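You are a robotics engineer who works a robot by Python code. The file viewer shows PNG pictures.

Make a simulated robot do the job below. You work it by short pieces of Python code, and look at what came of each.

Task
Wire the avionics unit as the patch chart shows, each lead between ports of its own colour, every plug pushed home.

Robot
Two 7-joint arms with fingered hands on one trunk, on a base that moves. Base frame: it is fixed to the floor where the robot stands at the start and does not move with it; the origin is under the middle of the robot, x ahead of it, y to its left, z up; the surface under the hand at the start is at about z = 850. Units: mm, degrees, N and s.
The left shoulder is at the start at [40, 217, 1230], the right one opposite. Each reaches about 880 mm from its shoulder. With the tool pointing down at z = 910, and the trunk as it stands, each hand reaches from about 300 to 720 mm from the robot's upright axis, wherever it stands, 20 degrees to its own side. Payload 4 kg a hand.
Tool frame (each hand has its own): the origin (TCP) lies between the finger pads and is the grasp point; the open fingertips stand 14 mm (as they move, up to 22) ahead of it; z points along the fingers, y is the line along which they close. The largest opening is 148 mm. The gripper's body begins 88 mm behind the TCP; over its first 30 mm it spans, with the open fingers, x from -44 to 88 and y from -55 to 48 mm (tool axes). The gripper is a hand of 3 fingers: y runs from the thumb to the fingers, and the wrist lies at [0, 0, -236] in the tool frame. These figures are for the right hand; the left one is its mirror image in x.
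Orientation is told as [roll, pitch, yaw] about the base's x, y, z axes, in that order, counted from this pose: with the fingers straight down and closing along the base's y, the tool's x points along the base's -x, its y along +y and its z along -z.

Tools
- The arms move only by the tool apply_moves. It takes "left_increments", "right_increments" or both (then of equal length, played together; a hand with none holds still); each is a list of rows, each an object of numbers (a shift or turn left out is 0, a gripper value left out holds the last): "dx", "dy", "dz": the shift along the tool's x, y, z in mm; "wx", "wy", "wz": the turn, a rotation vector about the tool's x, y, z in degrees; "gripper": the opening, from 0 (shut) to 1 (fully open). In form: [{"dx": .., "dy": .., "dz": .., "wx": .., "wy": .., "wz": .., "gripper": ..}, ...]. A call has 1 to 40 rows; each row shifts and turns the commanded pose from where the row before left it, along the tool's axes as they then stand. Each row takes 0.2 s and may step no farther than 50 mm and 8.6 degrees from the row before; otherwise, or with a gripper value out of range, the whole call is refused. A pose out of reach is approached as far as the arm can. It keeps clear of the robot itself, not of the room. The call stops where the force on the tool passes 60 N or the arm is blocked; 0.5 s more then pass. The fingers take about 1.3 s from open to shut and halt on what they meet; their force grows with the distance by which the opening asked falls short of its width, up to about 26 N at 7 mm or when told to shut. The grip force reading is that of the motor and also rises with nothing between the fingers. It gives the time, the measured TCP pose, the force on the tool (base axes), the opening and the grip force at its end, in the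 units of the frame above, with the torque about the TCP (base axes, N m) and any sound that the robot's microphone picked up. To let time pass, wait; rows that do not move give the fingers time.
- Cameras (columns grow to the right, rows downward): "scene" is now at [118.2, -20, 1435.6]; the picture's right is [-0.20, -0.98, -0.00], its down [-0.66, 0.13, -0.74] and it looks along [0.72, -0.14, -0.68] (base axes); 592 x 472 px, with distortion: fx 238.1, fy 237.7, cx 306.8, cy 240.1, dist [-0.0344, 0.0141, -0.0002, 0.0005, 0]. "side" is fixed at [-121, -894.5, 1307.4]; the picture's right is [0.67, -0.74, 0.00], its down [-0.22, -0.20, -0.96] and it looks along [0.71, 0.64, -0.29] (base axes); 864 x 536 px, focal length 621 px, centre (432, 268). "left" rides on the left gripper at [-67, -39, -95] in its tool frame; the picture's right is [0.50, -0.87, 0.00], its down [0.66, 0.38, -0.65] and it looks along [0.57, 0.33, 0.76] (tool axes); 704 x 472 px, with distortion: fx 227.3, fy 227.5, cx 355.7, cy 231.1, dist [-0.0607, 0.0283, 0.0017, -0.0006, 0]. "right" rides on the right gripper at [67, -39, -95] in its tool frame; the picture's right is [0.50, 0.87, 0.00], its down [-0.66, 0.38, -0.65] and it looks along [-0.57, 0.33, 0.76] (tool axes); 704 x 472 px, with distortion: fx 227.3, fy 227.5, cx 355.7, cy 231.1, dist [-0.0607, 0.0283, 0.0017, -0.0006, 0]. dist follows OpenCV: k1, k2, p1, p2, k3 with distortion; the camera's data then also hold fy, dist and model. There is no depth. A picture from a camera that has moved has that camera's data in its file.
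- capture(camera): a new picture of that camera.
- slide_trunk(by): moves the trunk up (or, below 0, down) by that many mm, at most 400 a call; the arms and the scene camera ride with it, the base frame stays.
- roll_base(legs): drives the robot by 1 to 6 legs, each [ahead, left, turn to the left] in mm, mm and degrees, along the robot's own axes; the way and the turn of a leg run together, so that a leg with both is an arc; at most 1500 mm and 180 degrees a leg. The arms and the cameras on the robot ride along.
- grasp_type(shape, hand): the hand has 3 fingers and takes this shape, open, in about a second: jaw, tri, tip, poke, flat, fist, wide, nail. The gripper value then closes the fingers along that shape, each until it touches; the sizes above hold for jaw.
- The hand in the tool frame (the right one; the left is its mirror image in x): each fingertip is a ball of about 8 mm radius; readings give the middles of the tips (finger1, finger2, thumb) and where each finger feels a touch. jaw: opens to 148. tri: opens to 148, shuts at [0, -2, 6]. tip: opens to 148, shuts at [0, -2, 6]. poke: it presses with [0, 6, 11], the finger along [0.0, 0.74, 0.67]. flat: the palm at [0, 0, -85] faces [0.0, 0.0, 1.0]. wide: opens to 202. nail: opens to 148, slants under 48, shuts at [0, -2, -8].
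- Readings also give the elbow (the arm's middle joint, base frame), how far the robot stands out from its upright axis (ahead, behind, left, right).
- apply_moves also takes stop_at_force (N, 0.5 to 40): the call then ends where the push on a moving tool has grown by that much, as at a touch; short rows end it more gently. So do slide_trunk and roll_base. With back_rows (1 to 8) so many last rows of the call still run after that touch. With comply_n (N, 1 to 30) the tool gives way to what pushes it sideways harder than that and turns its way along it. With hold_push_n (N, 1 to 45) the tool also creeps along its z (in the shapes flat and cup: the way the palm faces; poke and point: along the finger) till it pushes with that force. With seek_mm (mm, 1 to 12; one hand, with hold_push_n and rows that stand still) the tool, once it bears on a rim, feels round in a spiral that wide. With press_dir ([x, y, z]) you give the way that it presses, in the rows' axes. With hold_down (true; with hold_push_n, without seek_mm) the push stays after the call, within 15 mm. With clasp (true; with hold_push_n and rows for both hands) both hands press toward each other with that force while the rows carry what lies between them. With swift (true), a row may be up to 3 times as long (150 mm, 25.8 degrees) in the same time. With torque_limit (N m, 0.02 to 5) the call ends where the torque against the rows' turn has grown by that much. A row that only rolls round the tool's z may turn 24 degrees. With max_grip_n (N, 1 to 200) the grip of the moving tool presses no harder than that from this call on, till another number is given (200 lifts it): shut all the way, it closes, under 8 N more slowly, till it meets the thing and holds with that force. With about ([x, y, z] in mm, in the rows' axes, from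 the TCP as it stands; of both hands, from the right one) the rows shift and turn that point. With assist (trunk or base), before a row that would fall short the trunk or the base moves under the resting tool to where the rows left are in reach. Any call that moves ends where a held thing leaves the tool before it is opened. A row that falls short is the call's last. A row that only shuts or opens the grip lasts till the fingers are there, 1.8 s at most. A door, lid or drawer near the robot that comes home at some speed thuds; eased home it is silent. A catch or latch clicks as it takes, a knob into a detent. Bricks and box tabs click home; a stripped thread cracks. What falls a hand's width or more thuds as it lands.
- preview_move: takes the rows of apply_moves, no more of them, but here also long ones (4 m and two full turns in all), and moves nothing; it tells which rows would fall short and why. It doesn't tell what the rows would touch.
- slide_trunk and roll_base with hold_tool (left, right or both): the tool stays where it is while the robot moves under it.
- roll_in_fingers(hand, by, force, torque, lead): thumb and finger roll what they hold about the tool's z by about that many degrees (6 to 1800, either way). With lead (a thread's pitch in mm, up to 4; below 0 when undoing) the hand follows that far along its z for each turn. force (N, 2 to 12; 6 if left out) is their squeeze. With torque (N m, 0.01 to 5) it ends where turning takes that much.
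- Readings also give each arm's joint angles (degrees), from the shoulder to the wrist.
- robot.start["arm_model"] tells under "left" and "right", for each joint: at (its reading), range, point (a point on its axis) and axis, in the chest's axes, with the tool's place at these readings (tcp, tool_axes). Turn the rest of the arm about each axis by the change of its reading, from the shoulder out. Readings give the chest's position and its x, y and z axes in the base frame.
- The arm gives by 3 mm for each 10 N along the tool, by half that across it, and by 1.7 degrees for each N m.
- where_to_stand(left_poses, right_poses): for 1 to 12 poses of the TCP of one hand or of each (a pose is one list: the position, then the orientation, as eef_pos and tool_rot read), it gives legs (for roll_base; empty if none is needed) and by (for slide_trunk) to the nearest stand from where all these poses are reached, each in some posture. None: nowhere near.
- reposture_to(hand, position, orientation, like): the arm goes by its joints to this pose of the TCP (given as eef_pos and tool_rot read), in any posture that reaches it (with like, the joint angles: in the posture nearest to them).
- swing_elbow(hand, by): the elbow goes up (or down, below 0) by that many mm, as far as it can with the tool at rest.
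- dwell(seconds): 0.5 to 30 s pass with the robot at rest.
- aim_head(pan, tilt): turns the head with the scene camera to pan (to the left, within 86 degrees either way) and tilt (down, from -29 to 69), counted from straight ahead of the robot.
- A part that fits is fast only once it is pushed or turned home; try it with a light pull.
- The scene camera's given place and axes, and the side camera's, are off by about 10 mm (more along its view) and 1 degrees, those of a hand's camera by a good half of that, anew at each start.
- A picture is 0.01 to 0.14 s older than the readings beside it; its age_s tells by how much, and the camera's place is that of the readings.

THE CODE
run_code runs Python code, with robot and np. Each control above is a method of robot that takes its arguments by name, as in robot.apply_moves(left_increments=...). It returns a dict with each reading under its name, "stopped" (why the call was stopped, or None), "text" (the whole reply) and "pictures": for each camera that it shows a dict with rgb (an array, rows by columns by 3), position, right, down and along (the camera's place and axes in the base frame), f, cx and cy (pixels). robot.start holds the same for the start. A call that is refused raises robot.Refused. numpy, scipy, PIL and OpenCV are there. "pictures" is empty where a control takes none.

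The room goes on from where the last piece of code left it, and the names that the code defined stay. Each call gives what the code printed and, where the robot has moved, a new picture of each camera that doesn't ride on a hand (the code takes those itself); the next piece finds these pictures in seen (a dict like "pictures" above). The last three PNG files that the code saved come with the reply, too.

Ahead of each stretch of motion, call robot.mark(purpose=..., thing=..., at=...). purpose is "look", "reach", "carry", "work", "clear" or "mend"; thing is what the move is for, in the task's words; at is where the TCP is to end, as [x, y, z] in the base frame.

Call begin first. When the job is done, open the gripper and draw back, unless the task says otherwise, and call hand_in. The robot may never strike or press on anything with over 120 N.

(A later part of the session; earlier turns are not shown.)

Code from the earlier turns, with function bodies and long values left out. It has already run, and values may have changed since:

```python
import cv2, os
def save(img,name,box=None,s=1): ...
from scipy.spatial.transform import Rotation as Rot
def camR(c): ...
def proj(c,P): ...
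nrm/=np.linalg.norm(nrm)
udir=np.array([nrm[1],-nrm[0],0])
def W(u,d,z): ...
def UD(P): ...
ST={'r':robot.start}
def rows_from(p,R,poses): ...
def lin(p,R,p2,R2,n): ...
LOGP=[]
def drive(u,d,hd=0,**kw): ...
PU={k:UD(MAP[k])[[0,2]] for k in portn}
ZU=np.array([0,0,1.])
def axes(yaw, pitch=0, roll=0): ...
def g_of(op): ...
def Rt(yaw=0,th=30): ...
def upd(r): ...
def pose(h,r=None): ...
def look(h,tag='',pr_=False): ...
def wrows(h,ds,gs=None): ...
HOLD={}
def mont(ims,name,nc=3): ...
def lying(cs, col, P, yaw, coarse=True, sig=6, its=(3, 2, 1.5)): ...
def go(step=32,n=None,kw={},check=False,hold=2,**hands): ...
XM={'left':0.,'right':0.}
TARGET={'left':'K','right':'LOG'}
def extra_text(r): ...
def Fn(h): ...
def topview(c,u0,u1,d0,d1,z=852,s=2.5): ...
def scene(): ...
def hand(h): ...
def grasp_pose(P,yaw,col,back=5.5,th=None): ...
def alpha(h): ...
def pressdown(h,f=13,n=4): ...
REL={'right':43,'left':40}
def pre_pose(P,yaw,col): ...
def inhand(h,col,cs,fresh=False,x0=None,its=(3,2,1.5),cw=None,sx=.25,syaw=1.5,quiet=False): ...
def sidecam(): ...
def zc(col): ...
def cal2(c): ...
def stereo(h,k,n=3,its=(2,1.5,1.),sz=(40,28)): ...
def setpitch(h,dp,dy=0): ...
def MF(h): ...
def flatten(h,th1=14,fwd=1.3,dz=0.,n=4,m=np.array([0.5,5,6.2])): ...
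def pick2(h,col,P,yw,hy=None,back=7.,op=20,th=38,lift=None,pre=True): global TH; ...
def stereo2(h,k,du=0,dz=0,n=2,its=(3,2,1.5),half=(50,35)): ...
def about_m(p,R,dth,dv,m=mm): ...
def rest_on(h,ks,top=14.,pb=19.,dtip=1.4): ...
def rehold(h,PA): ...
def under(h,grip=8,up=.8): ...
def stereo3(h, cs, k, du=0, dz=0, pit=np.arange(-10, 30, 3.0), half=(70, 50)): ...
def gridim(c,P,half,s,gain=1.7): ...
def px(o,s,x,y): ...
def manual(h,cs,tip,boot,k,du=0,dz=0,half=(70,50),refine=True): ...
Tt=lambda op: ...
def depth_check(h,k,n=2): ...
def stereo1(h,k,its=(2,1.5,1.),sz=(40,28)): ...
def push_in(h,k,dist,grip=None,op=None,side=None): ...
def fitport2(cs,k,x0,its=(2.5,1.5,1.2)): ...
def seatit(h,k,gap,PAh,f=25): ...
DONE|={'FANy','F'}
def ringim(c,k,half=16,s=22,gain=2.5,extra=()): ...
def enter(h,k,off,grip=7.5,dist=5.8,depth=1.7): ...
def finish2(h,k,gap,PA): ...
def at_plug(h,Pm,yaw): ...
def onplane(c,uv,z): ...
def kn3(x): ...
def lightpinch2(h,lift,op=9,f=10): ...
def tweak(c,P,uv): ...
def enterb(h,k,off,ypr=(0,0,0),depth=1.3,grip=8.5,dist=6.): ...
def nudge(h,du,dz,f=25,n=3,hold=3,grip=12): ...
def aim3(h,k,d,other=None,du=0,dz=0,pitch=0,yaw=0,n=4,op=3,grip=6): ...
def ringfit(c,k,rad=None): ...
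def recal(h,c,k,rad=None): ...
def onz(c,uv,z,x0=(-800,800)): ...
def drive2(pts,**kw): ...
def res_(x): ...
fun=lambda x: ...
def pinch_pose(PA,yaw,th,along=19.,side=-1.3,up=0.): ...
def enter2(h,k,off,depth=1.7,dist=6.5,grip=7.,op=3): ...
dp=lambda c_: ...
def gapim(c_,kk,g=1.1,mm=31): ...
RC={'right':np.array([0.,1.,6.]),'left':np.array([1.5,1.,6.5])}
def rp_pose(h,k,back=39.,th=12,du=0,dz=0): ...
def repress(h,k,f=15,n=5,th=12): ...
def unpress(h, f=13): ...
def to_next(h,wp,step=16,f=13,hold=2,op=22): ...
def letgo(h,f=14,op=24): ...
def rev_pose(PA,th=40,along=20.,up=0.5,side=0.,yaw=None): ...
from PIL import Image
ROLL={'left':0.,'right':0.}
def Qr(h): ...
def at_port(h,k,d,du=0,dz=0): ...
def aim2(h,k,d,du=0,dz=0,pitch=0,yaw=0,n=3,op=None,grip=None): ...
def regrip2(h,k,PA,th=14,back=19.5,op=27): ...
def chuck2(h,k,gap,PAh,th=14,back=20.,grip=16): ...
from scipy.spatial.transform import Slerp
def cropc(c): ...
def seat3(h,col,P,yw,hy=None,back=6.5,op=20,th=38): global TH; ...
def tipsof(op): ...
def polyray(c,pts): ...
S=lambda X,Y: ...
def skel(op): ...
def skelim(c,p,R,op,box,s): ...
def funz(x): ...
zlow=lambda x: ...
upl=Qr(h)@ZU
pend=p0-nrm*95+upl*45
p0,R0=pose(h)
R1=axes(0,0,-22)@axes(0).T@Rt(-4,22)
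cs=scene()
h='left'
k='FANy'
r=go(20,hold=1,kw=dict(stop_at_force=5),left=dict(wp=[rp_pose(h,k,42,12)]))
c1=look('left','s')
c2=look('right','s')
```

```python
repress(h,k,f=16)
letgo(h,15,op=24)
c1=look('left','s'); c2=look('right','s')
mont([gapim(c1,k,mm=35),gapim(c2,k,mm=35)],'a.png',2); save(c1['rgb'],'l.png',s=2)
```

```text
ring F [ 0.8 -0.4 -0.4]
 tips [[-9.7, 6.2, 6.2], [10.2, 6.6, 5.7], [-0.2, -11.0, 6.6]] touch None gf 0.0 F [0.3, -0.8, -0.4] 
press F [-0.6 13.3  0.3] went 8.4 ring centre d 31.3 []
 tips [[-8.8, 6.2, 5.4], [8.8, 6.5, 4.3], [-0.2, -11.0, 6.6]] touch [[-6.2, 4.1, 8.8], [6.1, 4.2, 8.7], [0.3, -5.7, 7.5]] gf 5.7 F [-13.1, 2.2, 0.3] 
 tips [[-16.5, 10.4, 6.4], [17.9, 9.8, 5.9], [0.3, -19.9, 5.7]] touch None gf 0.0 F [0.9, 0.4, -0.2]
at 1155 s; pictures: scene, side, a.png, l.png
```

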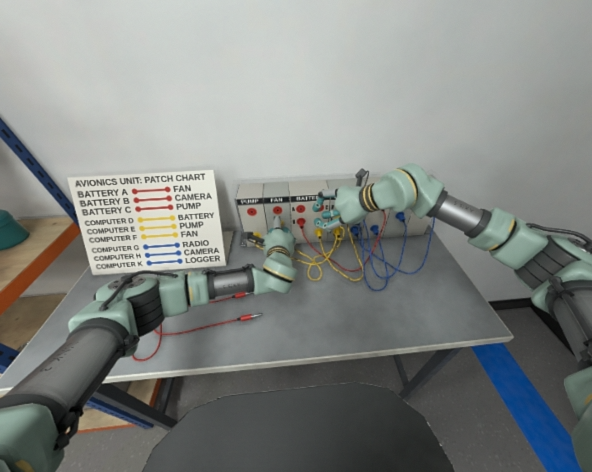

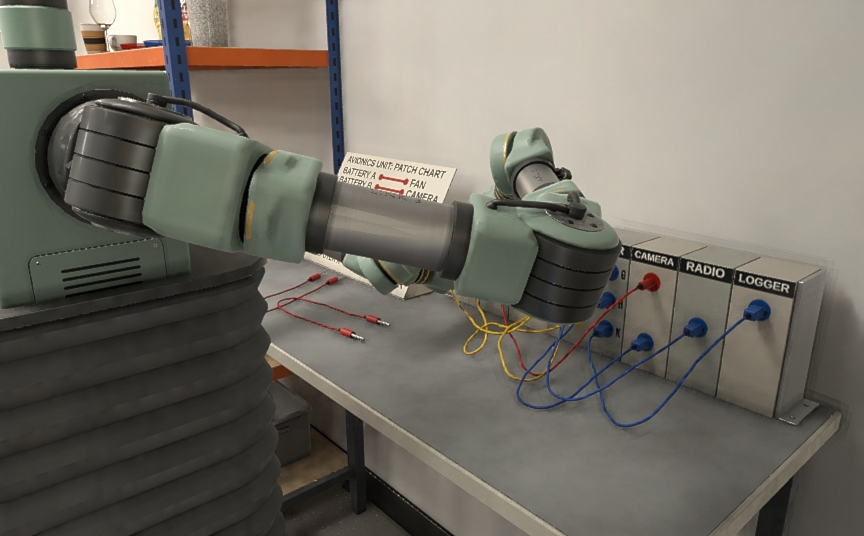

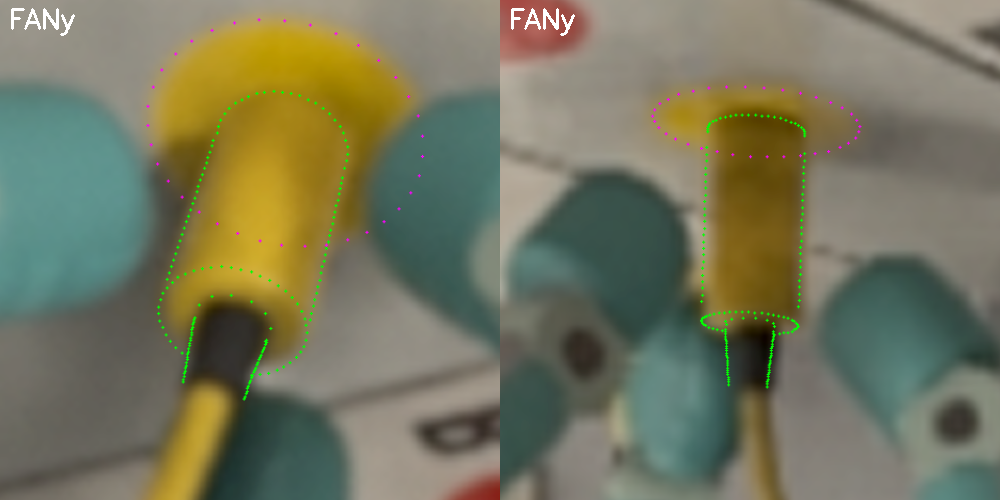

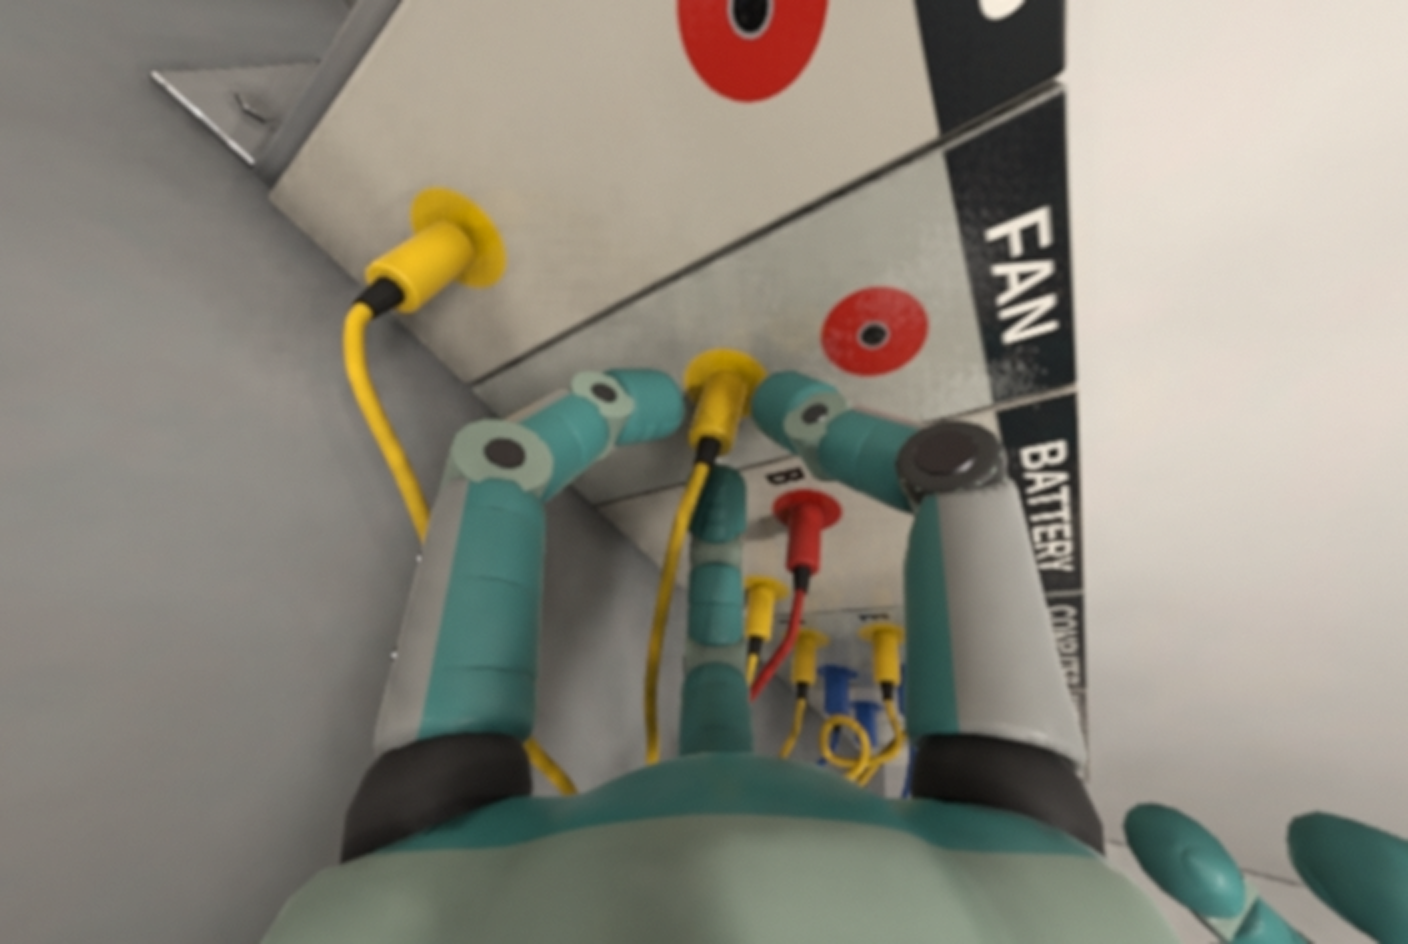

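```python
k='PUMPy'
robot.mark(purpose='work',thing='yellow plug in PUMP',at=list(rp_pose(h,k,36,15)[0]))
r=go(24,hold=1,kw=dict(max_grip_n=12),left=dict(wp=[rp_pose(h,'FANy',52,14,du=-3,dz=24),rp_pose(h,'FANy',58,16,du=-48,dz=12),rp_pose(h,k,52,15,dz=20)])); hand(h); print(extra_text(r))
r=go(20,hold=1,kw=dict(stop_at_force=5),left=dict(wp=[rp_pose(h,k,44,15)])); hand(h); print(extra_text(r))
c1=look('left','s'); c2=look('right','s')
mont([gapim(c1,k,mm=45),gapim(c2,k,mm=45)],'a.png',2); print(UD(pose(h)[0]+pose(h)[1]@RC[h]))
```

```text
tips [[-16.5, 10.4, 6.4], [17.1, 10.3, 6.3], [0.3, -19.9, 5.7]] touch None gf 0.0 F [-0.1, 0.1, 0.5] 
[]
 tips [[-16.5, 10.4, 6.4], [16.8, 8.9, 6.2], [0.3, -19.9, 5.7]] touch None gf 0.1 F [-0.5, 0.2, 1.1] 
[]
[ -0.6  46.6 900. ]
at 1159 s; pictures: scene, side, a.png
```

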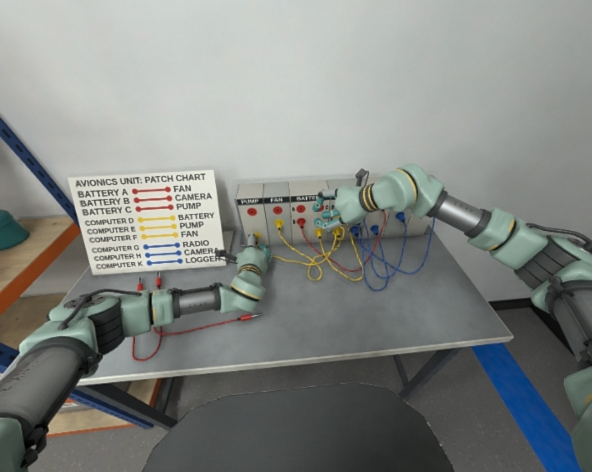

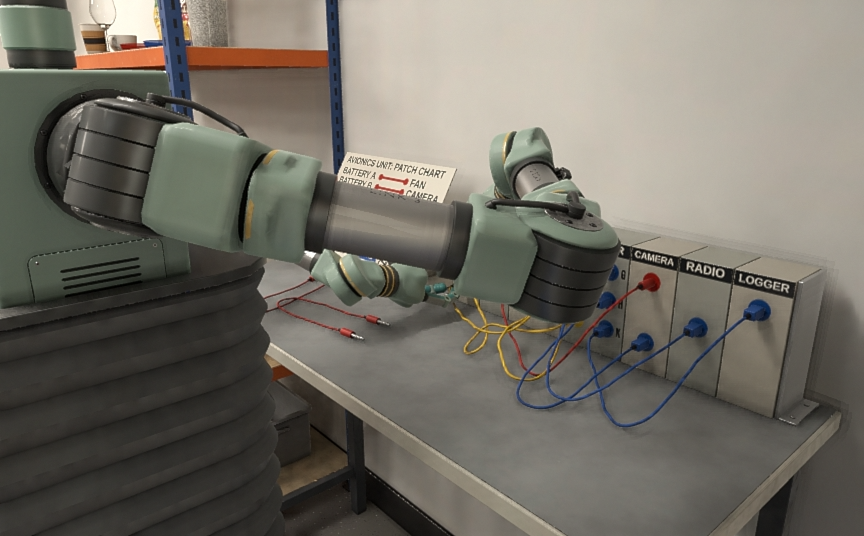

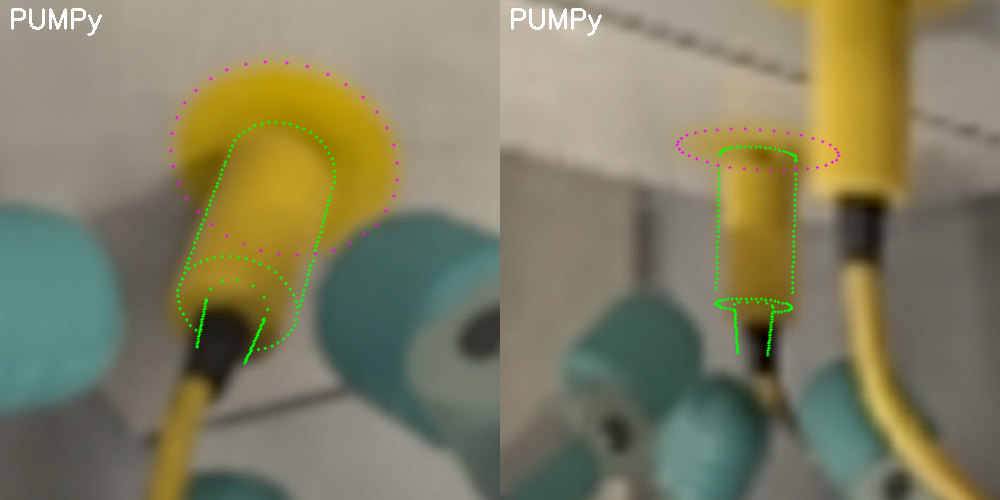

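```python
p0,R0=pose(h); p,R=rp_pose(h,k,40.,15,dz=-1.)
r=upd(robot.apply_moves(left_increments=rows_from(p0,R0,lin(p0,R0,p,R,2)+[(p,R,g_of(5)),(p,R)]),max_grip_n=12)); print('ring F',Fn(h)); hand(h); d0=UD(pose(h)[0])[1]
r=upd(robot.apply_moves(left_increments=[dict(dx=0.) for _ in range(7)],hold_push_n=18,press_dir=[float(v) for v in R.T@nrm]))
print('press F',Fn(h),'went',round(d0-UD(pose(h)[0])[1],1),extra_text(r)); hand(h)
c1=look('left','s'); c2=look('right','s'); print(UD(pose(h)[0]+pose(h)[1]@RC[h]))
mont([gapim(c1,k,mm=35),gapim(c2,k,mm=35)],'a.png',2)
```

```text
ring F [ 0.8  0.5 -0.2]
 tips [[-8.0, 4.3, 4.3], [9.4, 3.7, 5.5], [0.0, -7.6, 5.7]] touch [[-2.9, 1.8, 5.8], [2.9, 1.5, 4.8], [-0.1, -4.3, 8.6]] gf 3.7 F [-0.6, -0.7, -0.2] 
press F [-0.3 16.9  3.5] went 5.3 []
 tips [[-8.8, 5.8, 6.2], [9.9, 4.7, 5.9], [-0.4, -6.0, 3.3]] touch [[-4.5, 4.2, 7.0], [4.2, 4.5, 7.0], [0.1, -4.0, 9.4]] gf 2.2 F [-16.7, 2.3, 3.5] 
[  1.1  33.7 899.4]
at 1163 s; pictures: scene, side, a.png
```

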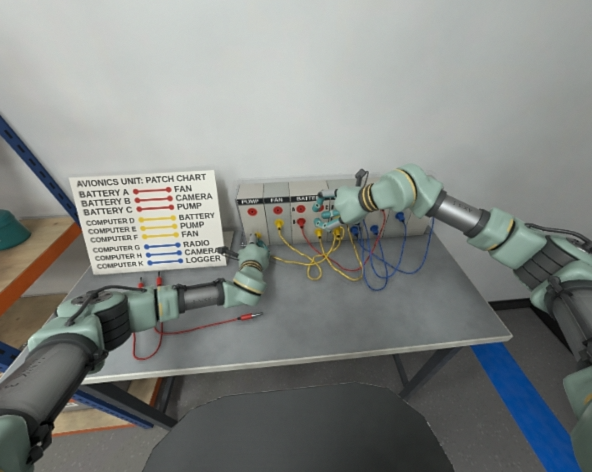

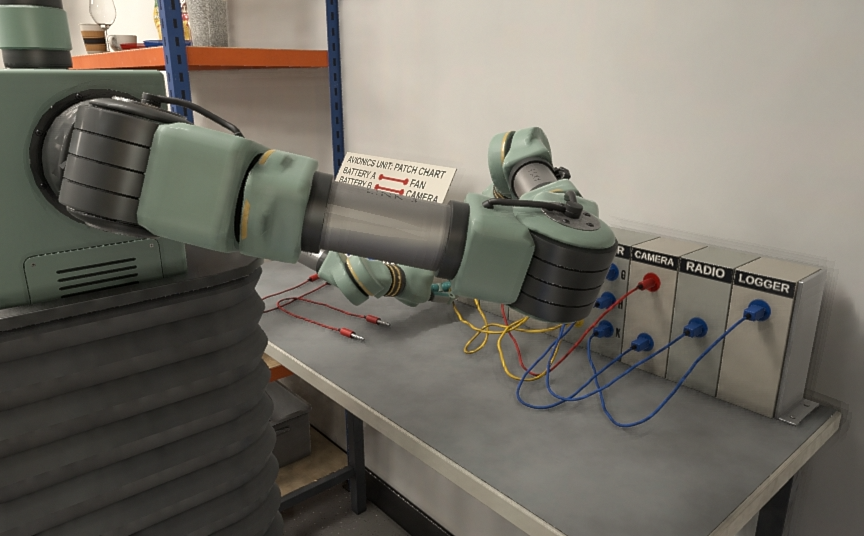

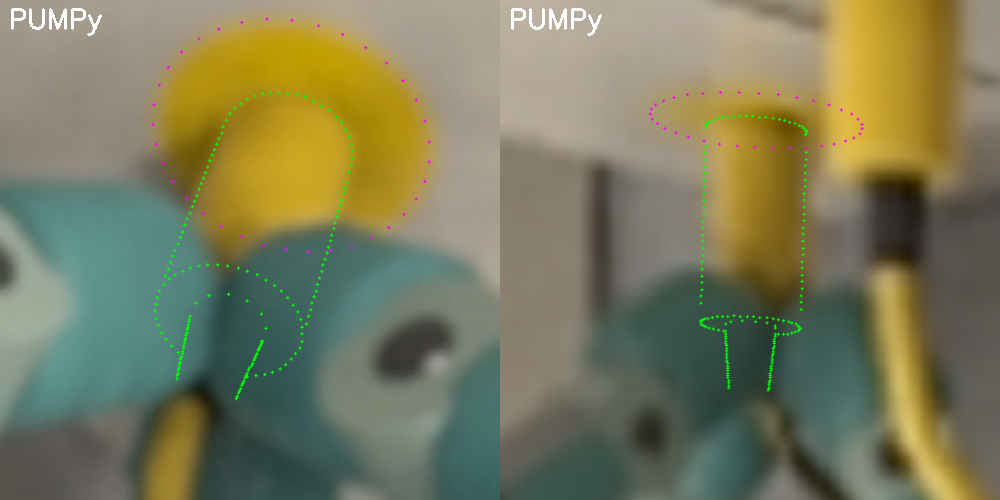

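```python
nudge(h,0,1.8,f=21,n=2,hold=3,grip=12)
letgo(h,20,op=25)
c1=look('left','s'); c2=look('right','s')
mont([gapim(c1,k,mm=35),gapim(c2,k,mm=35)],'a.png',2)
```

```text
Traceback (most recent call last):
  File "code404", line 1, in <module>
    nudge(h,0,1.8,f=21,n=2,hold=3,grip=12)
    ~~~~~^^^^^^^^^^^^^^^^^^^^^^^^^^^^^^^^^
  File "code288", line 4, in nudge
    print('nudge F',Fn(h),'tip d',UD(tipof(h))[1].round(1),extra_text(r)); hand(h); return 'snap' in str(r.get('heard'))
                                     ~~~~~^^^
  File "code37", line 21, in tipof
    p,R=pose(h); H=HOLD[h]; return p+R@(H['P']+H['A'][:,0]*MD[H['col']]['pl'])
                   ~~~~^^^
KeyError: 'left'
at 1165 s; pictures: scene, side
```

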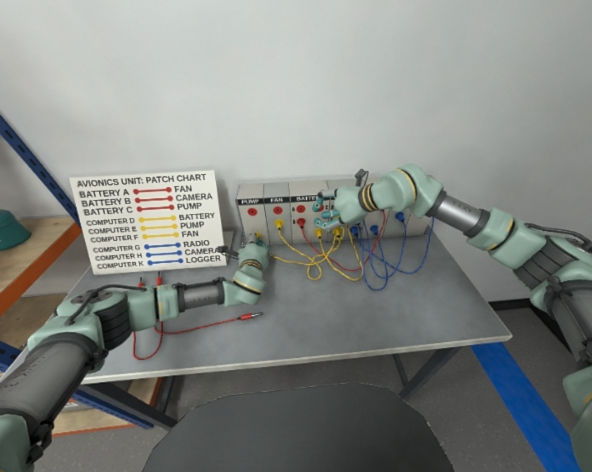

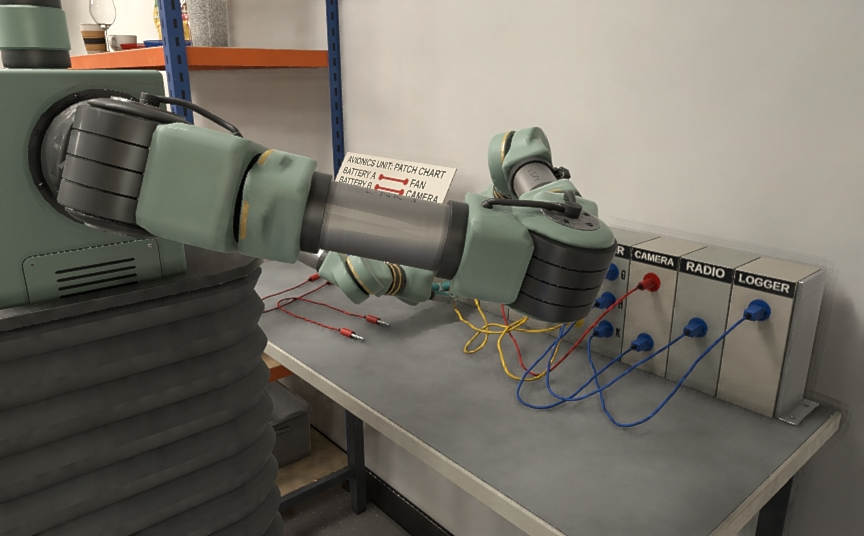

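```python
print(Fn(h),extra_text(ST['r'])); hand(h)
letgo(h,15,op=25)
c1=look('left','s'); c2=look('right','s')
mont([gapim(c1,k,mm=35),gapim(c2,k,mm=35)],'a.png',2); save(c1['rgb'],'l.png',s=2)
```

```text
[-0.7 20.4  5.3] []
 tips [[-9.4, 7.1, 6.1], [9.4, 6.3, 5.6], [-0.2, -5.1, 2.5]] touch [[-4.8, 4.2, 8.6], [3.6, 5.3, 7.9], [-0.1, -2.7, 9.7]] gf 4.0 F [-20.2, 3.2, 5.3] 
 tips [[-18.5, 10.1, 5.3], [20.1, 12.0, 6.1], [-0.3, -21.4, 5.6]] touch None gf 0.1 F [0.3, 0.2, 0.2]
at 1166 s; pictures: scene, side, a.png, l.png
```

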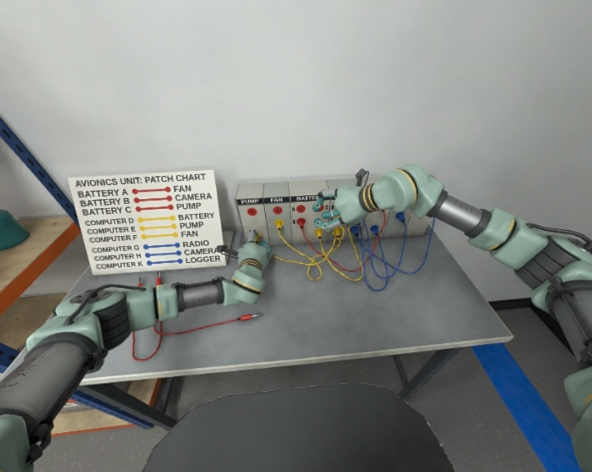

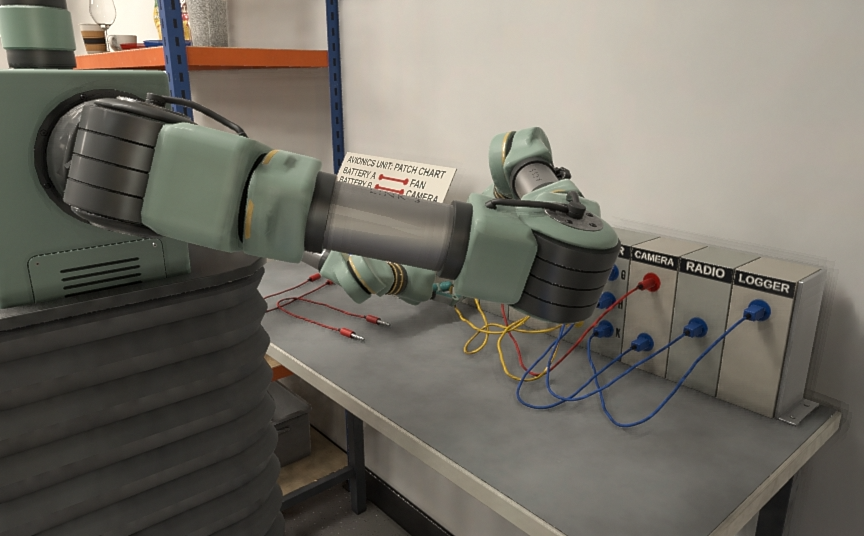

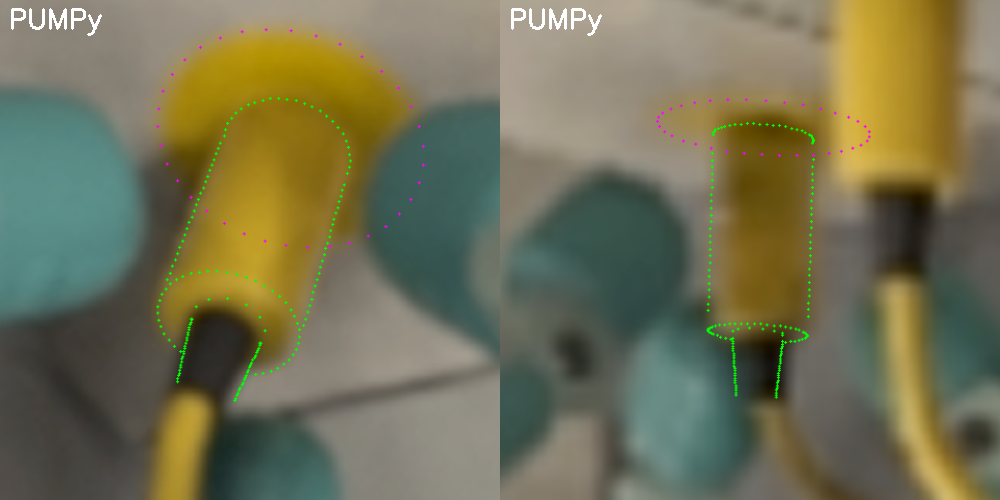

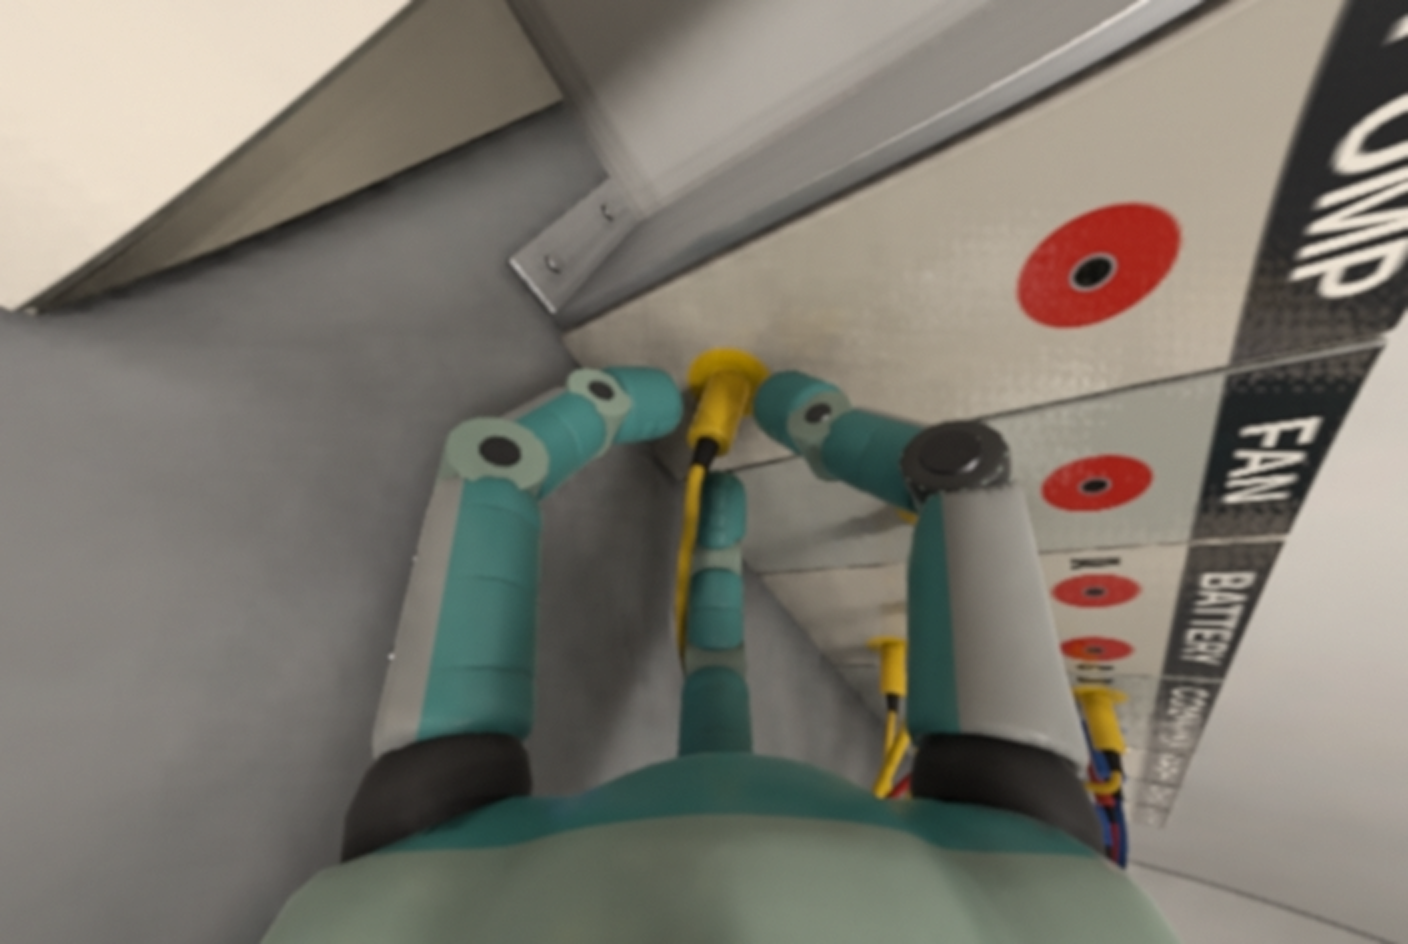

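```python
Xs=[W(-233,303,853),W(-245,245,853)]
for X in Xs:
    cand=[]
    for i,c in enumerate(LOGP):
        if i<290: continue
        q=(X-c['position'])@camR(c)
        if q[2]>10 and np.hypot(q[0],q[1])<1.6*q[2]:
            uv=proj(c,X)[0]
            if 15<uv[0]<689 and 15<uv[1]<457: cand.append((round(np.linalg.norm(q)),i,c['hand'],uv.round(0).tolist()))
    print(sorted(cand)[:14])
```

```text
[(199, 379, 'right', [625.0, 323.0]), (244, 302, 'left', [266.0, 374.0]), (296, 375, 'right', [577.0, 277.0]), (453, 295, 'right', [366.0, 386.0]), (610, 441, 'right', [207.0, 321.0]), (611, 439, 'right', [217.0, 326.0]), (615, 443, 'right', [223.0, 315.0]), (623, 312, 'right', [239.0, 276.0]), (624, 314, 'right', [239.0, 277.0]), (624, 316, 'right', [239.0, 277.0]), (624, 318, 'right', [239.0, 277.0]), (625, 499, 'right', [285.0, 276.0]), (625, 507, 'right', [284.0, 276.0]), (626, 305, 'right', [239.0, 277.0])]
[(132, 296, 'left', [101.0, 308.0]), (186, 379, 'right', [543.0, 234.0]), (207, 300, 'right', [383.0, 446.0]), (216, 299, 'right', [385.0, 401.0]), (216, 301, 'right', [399.0, 430.0]), (216, 303, 'right', [399.0, 430.0]), (221, 302, 'left', [286.0, 307.0]), (235, 294, 'left', [77.0, 222.0]), (289, 375, 'right', [533.0, 225.0]), (449, 295, 'right', [349.0, 352.0]), (608, 441, 'right', [200.0, 294.0]), (609, 439, 'right', [210.0, 299.0]), (613, 443, 'right', [217.0, 290.0]), (616, 312, 'right', [236.0, 252.0])]
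at 1166 s; pictures: none, as the robot has not moved
```

```python
def cropat(c,X,half,s):
    u0=proj(c,X)[0]; im=cv2.getRectSubPix(c['rgb'],(2*half,2*half),(float(u0[0]),float(u0[1])))
    im=cv2.resize(im,None,fx=s,fy=s,interpolation=cv2.INTER_CUBIC); return np.clip((im.astype(float)-im.mean())*1.8+130,0,255).astype(np.uint8)
mont([cropat(LOGP[i],X,35,7) for i,X in((379,Xs[0]),(302,Xs[0]),(375,Xs[0]),(379,Xs[1]),(375,Xs[1]),(302,Xs[1]))],'a.png',3)
save(LOGP[379]['rgb'],'b.png',s=2)
```

```text
at 1166 s; pictures: a.png, b.png
```

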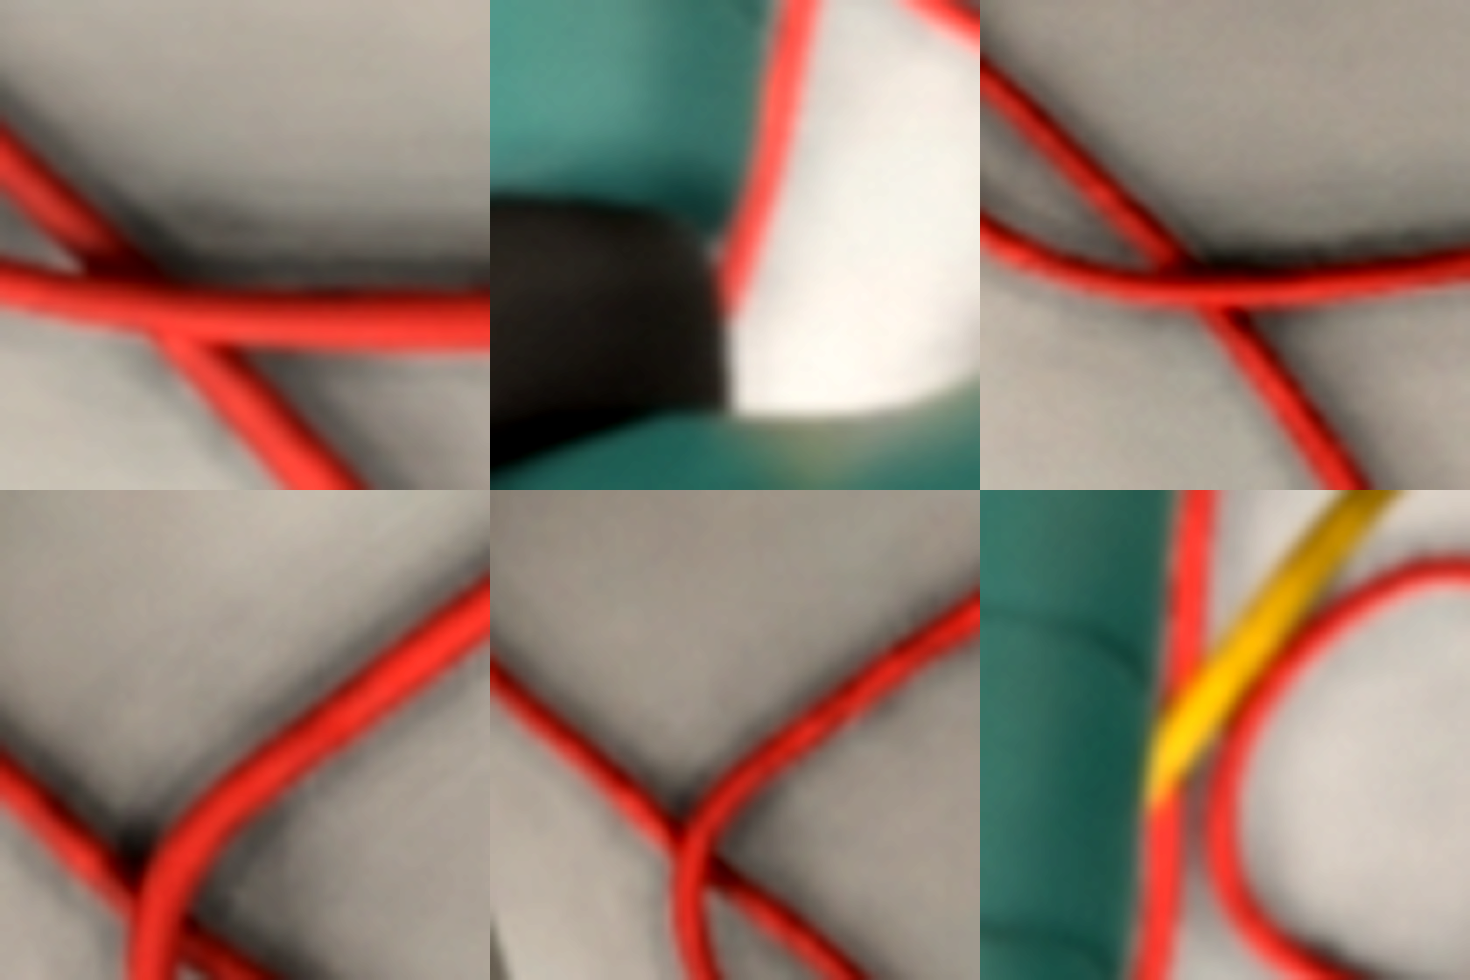

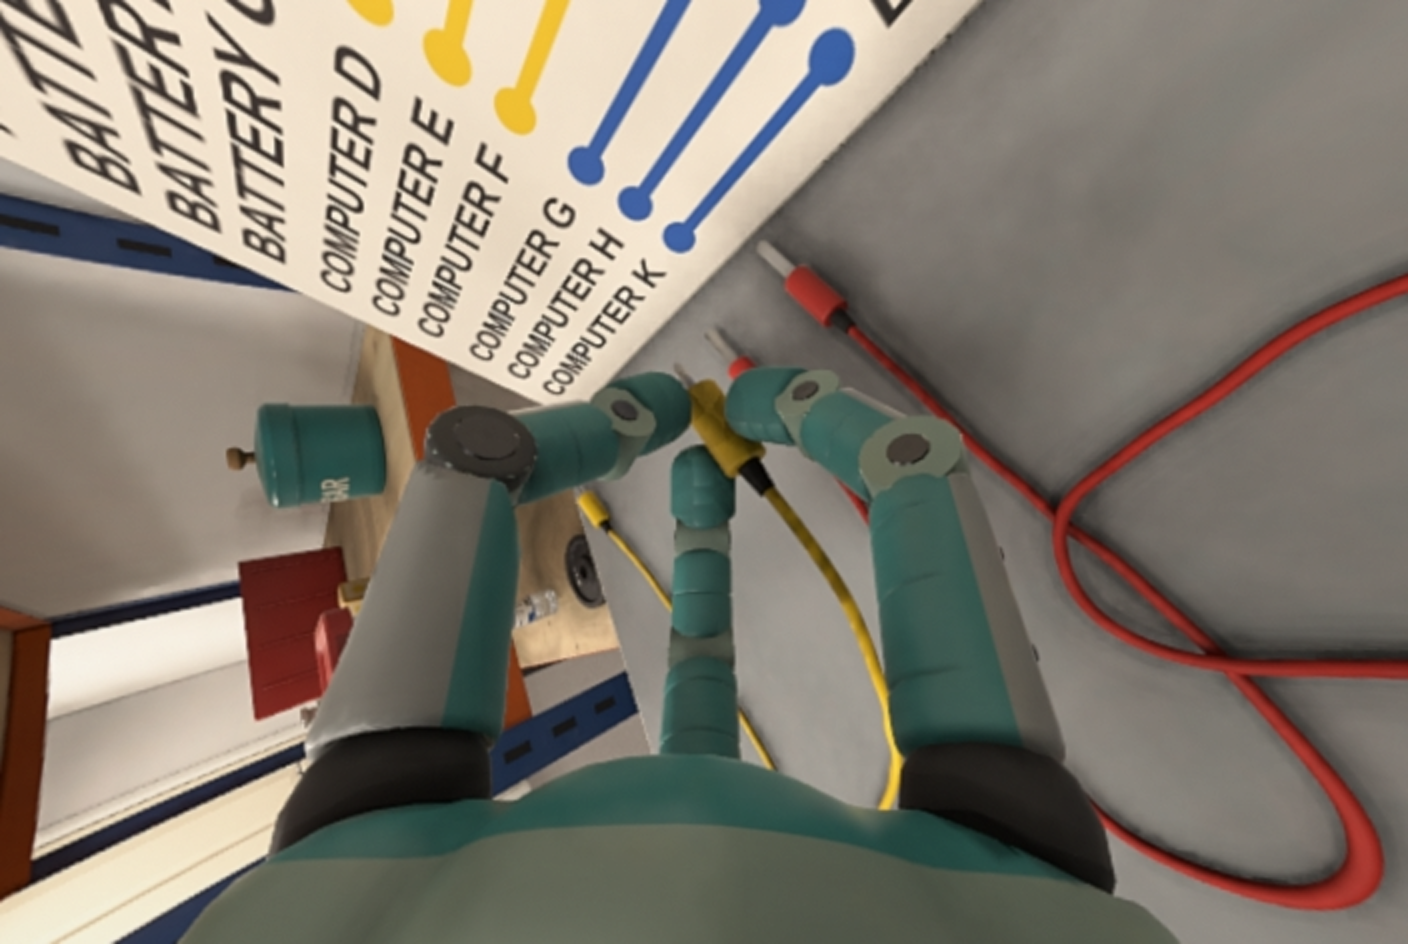

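```python
sd=sidecam(); sd['hand']='side'; cs=scene()
Pa,ya,i1=lying([sd],'r',W(-40,207,855),-85)
Pb,yb,i2=lying([sd,cs],'r',W(-18,279,855),-84)
mont(i1+i2,'a.png',3)
```

```text
lying r [-38.8 207.  855.5] -80.5 n [193]
lying r [-16.5 279.8 855.5] -81.9 n [191, 199]
at 1166 s; pictures: a.png
```

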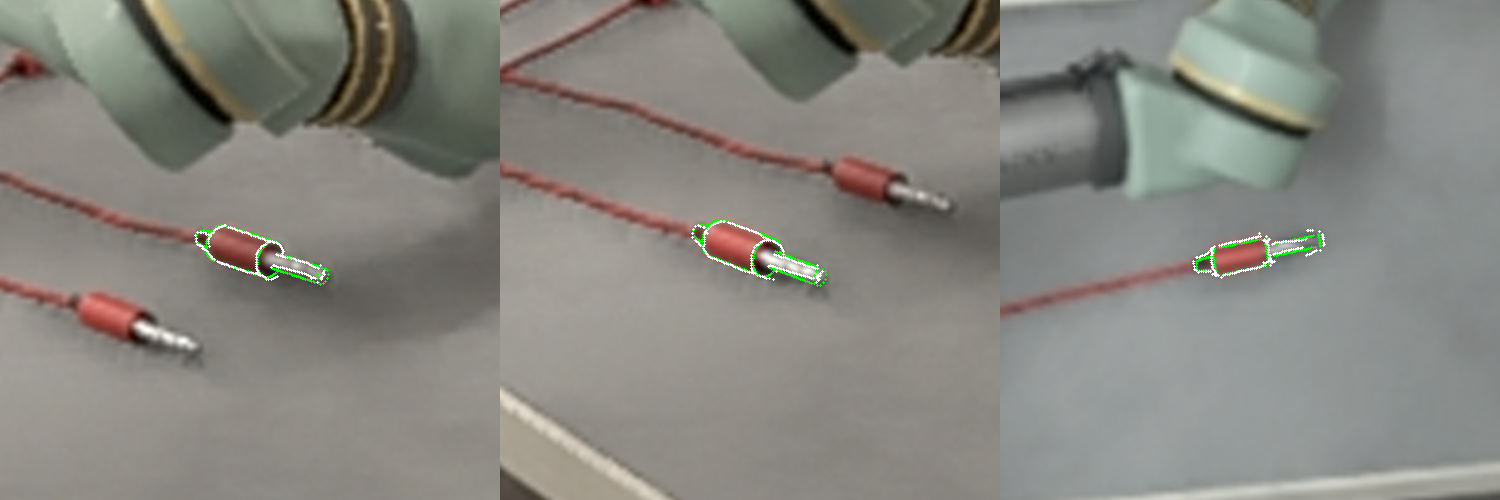

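```python
h='left'; TH=36
pp,Rp=pre_pose(Pa,ya,'r'); pp=pp+axes(ya)[:,0]*6+ZU*6
robot.mark(purpose='reach',thing='red plug for FAN',at=list(grasp_pose(Pa,ya,'r')[0]))
p0,R0=pose(h); sl=Slerp([0,1],Rot.from_matrix([R0,Rp]))
wp=[(p0-nrm*22+ZU*30-udir*3,sl(.03).as_matrix()),(W(-30,135,945),sl(.4).as_matrix()),(pp+ZU*16-udir*2,sl(.92).as_matrix()),(pp,Rp)]
r=go(28,check=True,kw=dict(max_grip_n=3),left=dict(wp=wp,op=21,when=(.5,1))); hand(h); print(extra_text(r))
c1=look('left','pre'); Pa2,ya2,ims=lying([c1],'r',Pa,ya,coarse=False,its=(5,3,2,1.5)); mont(ims,'a.png'); save(c1['rgb'],'l.png',s=2)
```

```text
tips [[-16.7, 9.1, 6.1], [15.0, 9.4, 5.8], [-0.6, -19.1, 6.3]] touch None gf 0.1 F [0.0, -0.7, -0.1] 
[]
lying r [-40.7 208.  855.5] -80.9 n [106]
at 1172 s; pictures: scene, side, a.png, l.png
```

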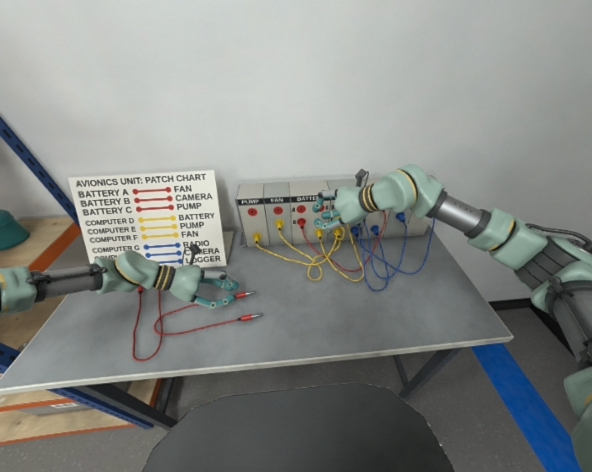

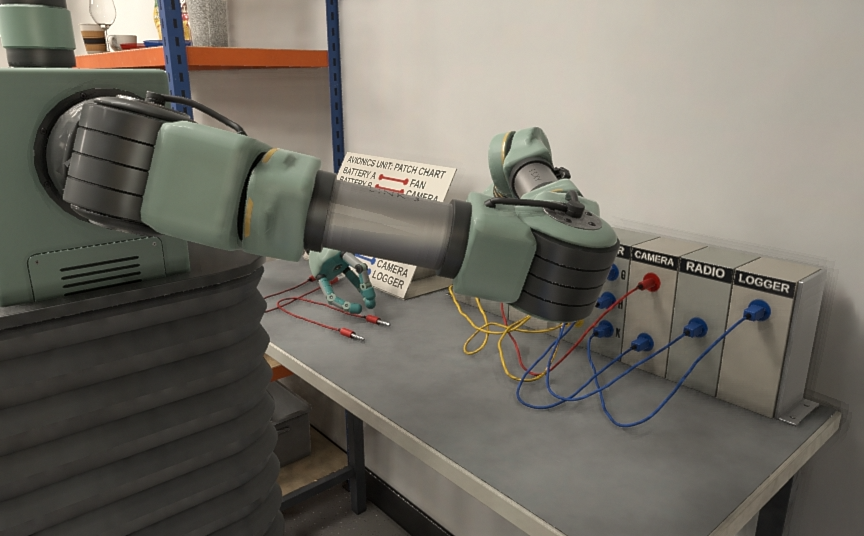

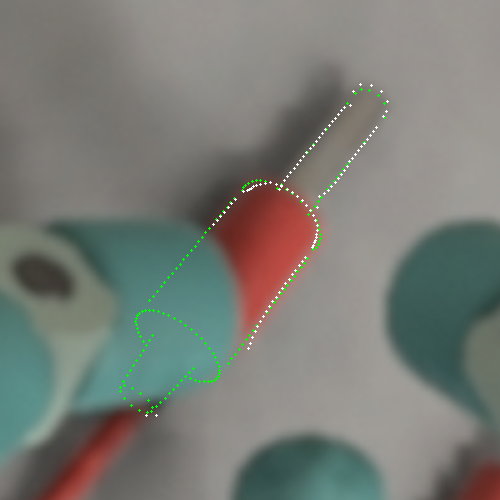

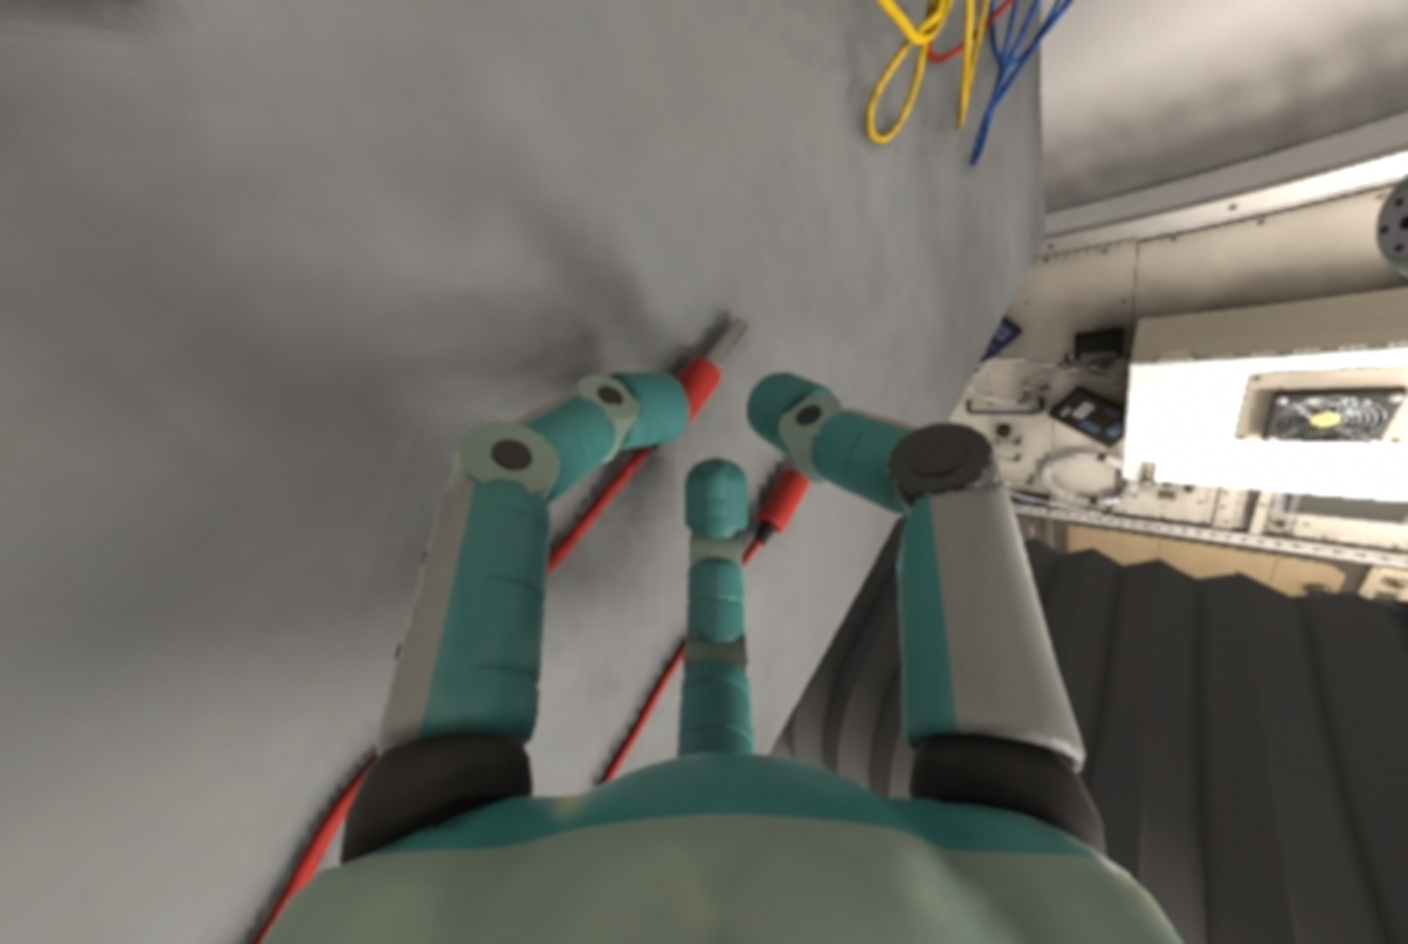

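```python
def pinch3(h,op=9,f=12,grip=2.2):
    pressdown(h,f,4)
    r=upd(robot.apply_moves(**{h+'_increments':wrows(h,[-ZU*.4,0*ZU,0*ZU],[g_of(op),None,None])},max_grip_n=grip)); hand(h)
    t=r.get(h+'_touch'); return bool(t) and t[2] is None
def seat4(h,col,P,yw,hy=None,back=6.5,op=20,th=38):
    global TH
    TH=th; REL[h]=th; HOLD.pop(h,None); hy=yw if hy is None else hy
    p,R=grasp_pose(P,hy,col,back); G_=P-axes(yw)[:,0]*back+axes(yw)[:,1]*XM[h]*.6; p[:2]=(G_-R@np.array([0,8,6.]))[:2]
    p0,R0=pose(h); n=max(2,int(np.ceil(np.linalg.norm(p+ZU*12-p0)/10)),int(np.ceil(np.degrees(Rot.from_matrix(R0.T@R).magnitude())/7)))
    ps=lin(p0,R0,p+ZU*12,R,n)+[(p+ZU*6,R),(p+ZU*1.5,R),(p,R),(p,R)]
    r=upd(robot.apply_moves(**{h+'_increments':rows_from(p0,R0,ps)},max_grip_n=2))
    if 'short' in r['text']: print(extra_text(r))
    c=look(h,'seat'); P2,yw2,ims=lying([c],col,P,yw,coarse=False); pp,RR=pose(h)
    off=axes(yw2).T@(P2-(pp+RR@[0,8,6.])); print('seat: plug from pinch',off,'z',(pp[2]-p[2]).round(1)); hand(h)
    return abs(off[0]-back)<3 and abs(off[1])<3 and pp[2]<p[2]+4,ims
ok,ims=seat4(h,'r',Pa2,ya2,back=5.5,th=37)
if ok:
    free=pinch3(h); print('thumb free',free)
    c=look(h,'closed'); ims+=inhand(h,'r',[c],fresh=True); alpha(h)
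mont(ims,'a.png',2)
```

```text
lying r [-39.4 208.5 855.5] -79.1 n [153]
seat: plug from pinch [ 4.6 -1.1 -3.6] z 1.5
 tips [[-14.5, 9.1, 6.0], [16.1, 8.0, 5.7], [-0.6, -19.1, 6.3]] touch [[-17.9, 14.9, 10.7], [18.7, 15.2, 10.5], None] gf 0.0 F [-0.3, 1.0, 1.6] 
 tips [[-15.3, 6.9, 4.4], [15.4, 5.7, 5.3], [-0.6, -19.1, 6.3]] touch [[-18.5, 13.2, 10.5], [18.6, 13.0, 10.4], None] gf 0.0 F [-2.2, 1.4, 13.2] 
 tips [[-12.9, 3.8, 5.1], [13.1, 3.2, 6.1], [0.0, -11.8, 6.3]] touch [[-11.5, 7.0, 8.3], [10.5, 7.4, 9.3], [-0.9, -6.7, 10.0]] gf 2.4 F [1.0, 2.2, 6.6] 
thumb free False
left in tool [ 1.  -5.1 21.9  0.6 -0.7  0. ] n [120] | tip udz [  3.5 199.4 854.7] ypr [-79.9  -0.5   0.4]
 tips from plug front (along, side, up) [-18.3   1.1   2.7] thumb [-8.6  1.1 14.6] gap 26.0
at 1176 s; pictures: scene, side, a.png
```

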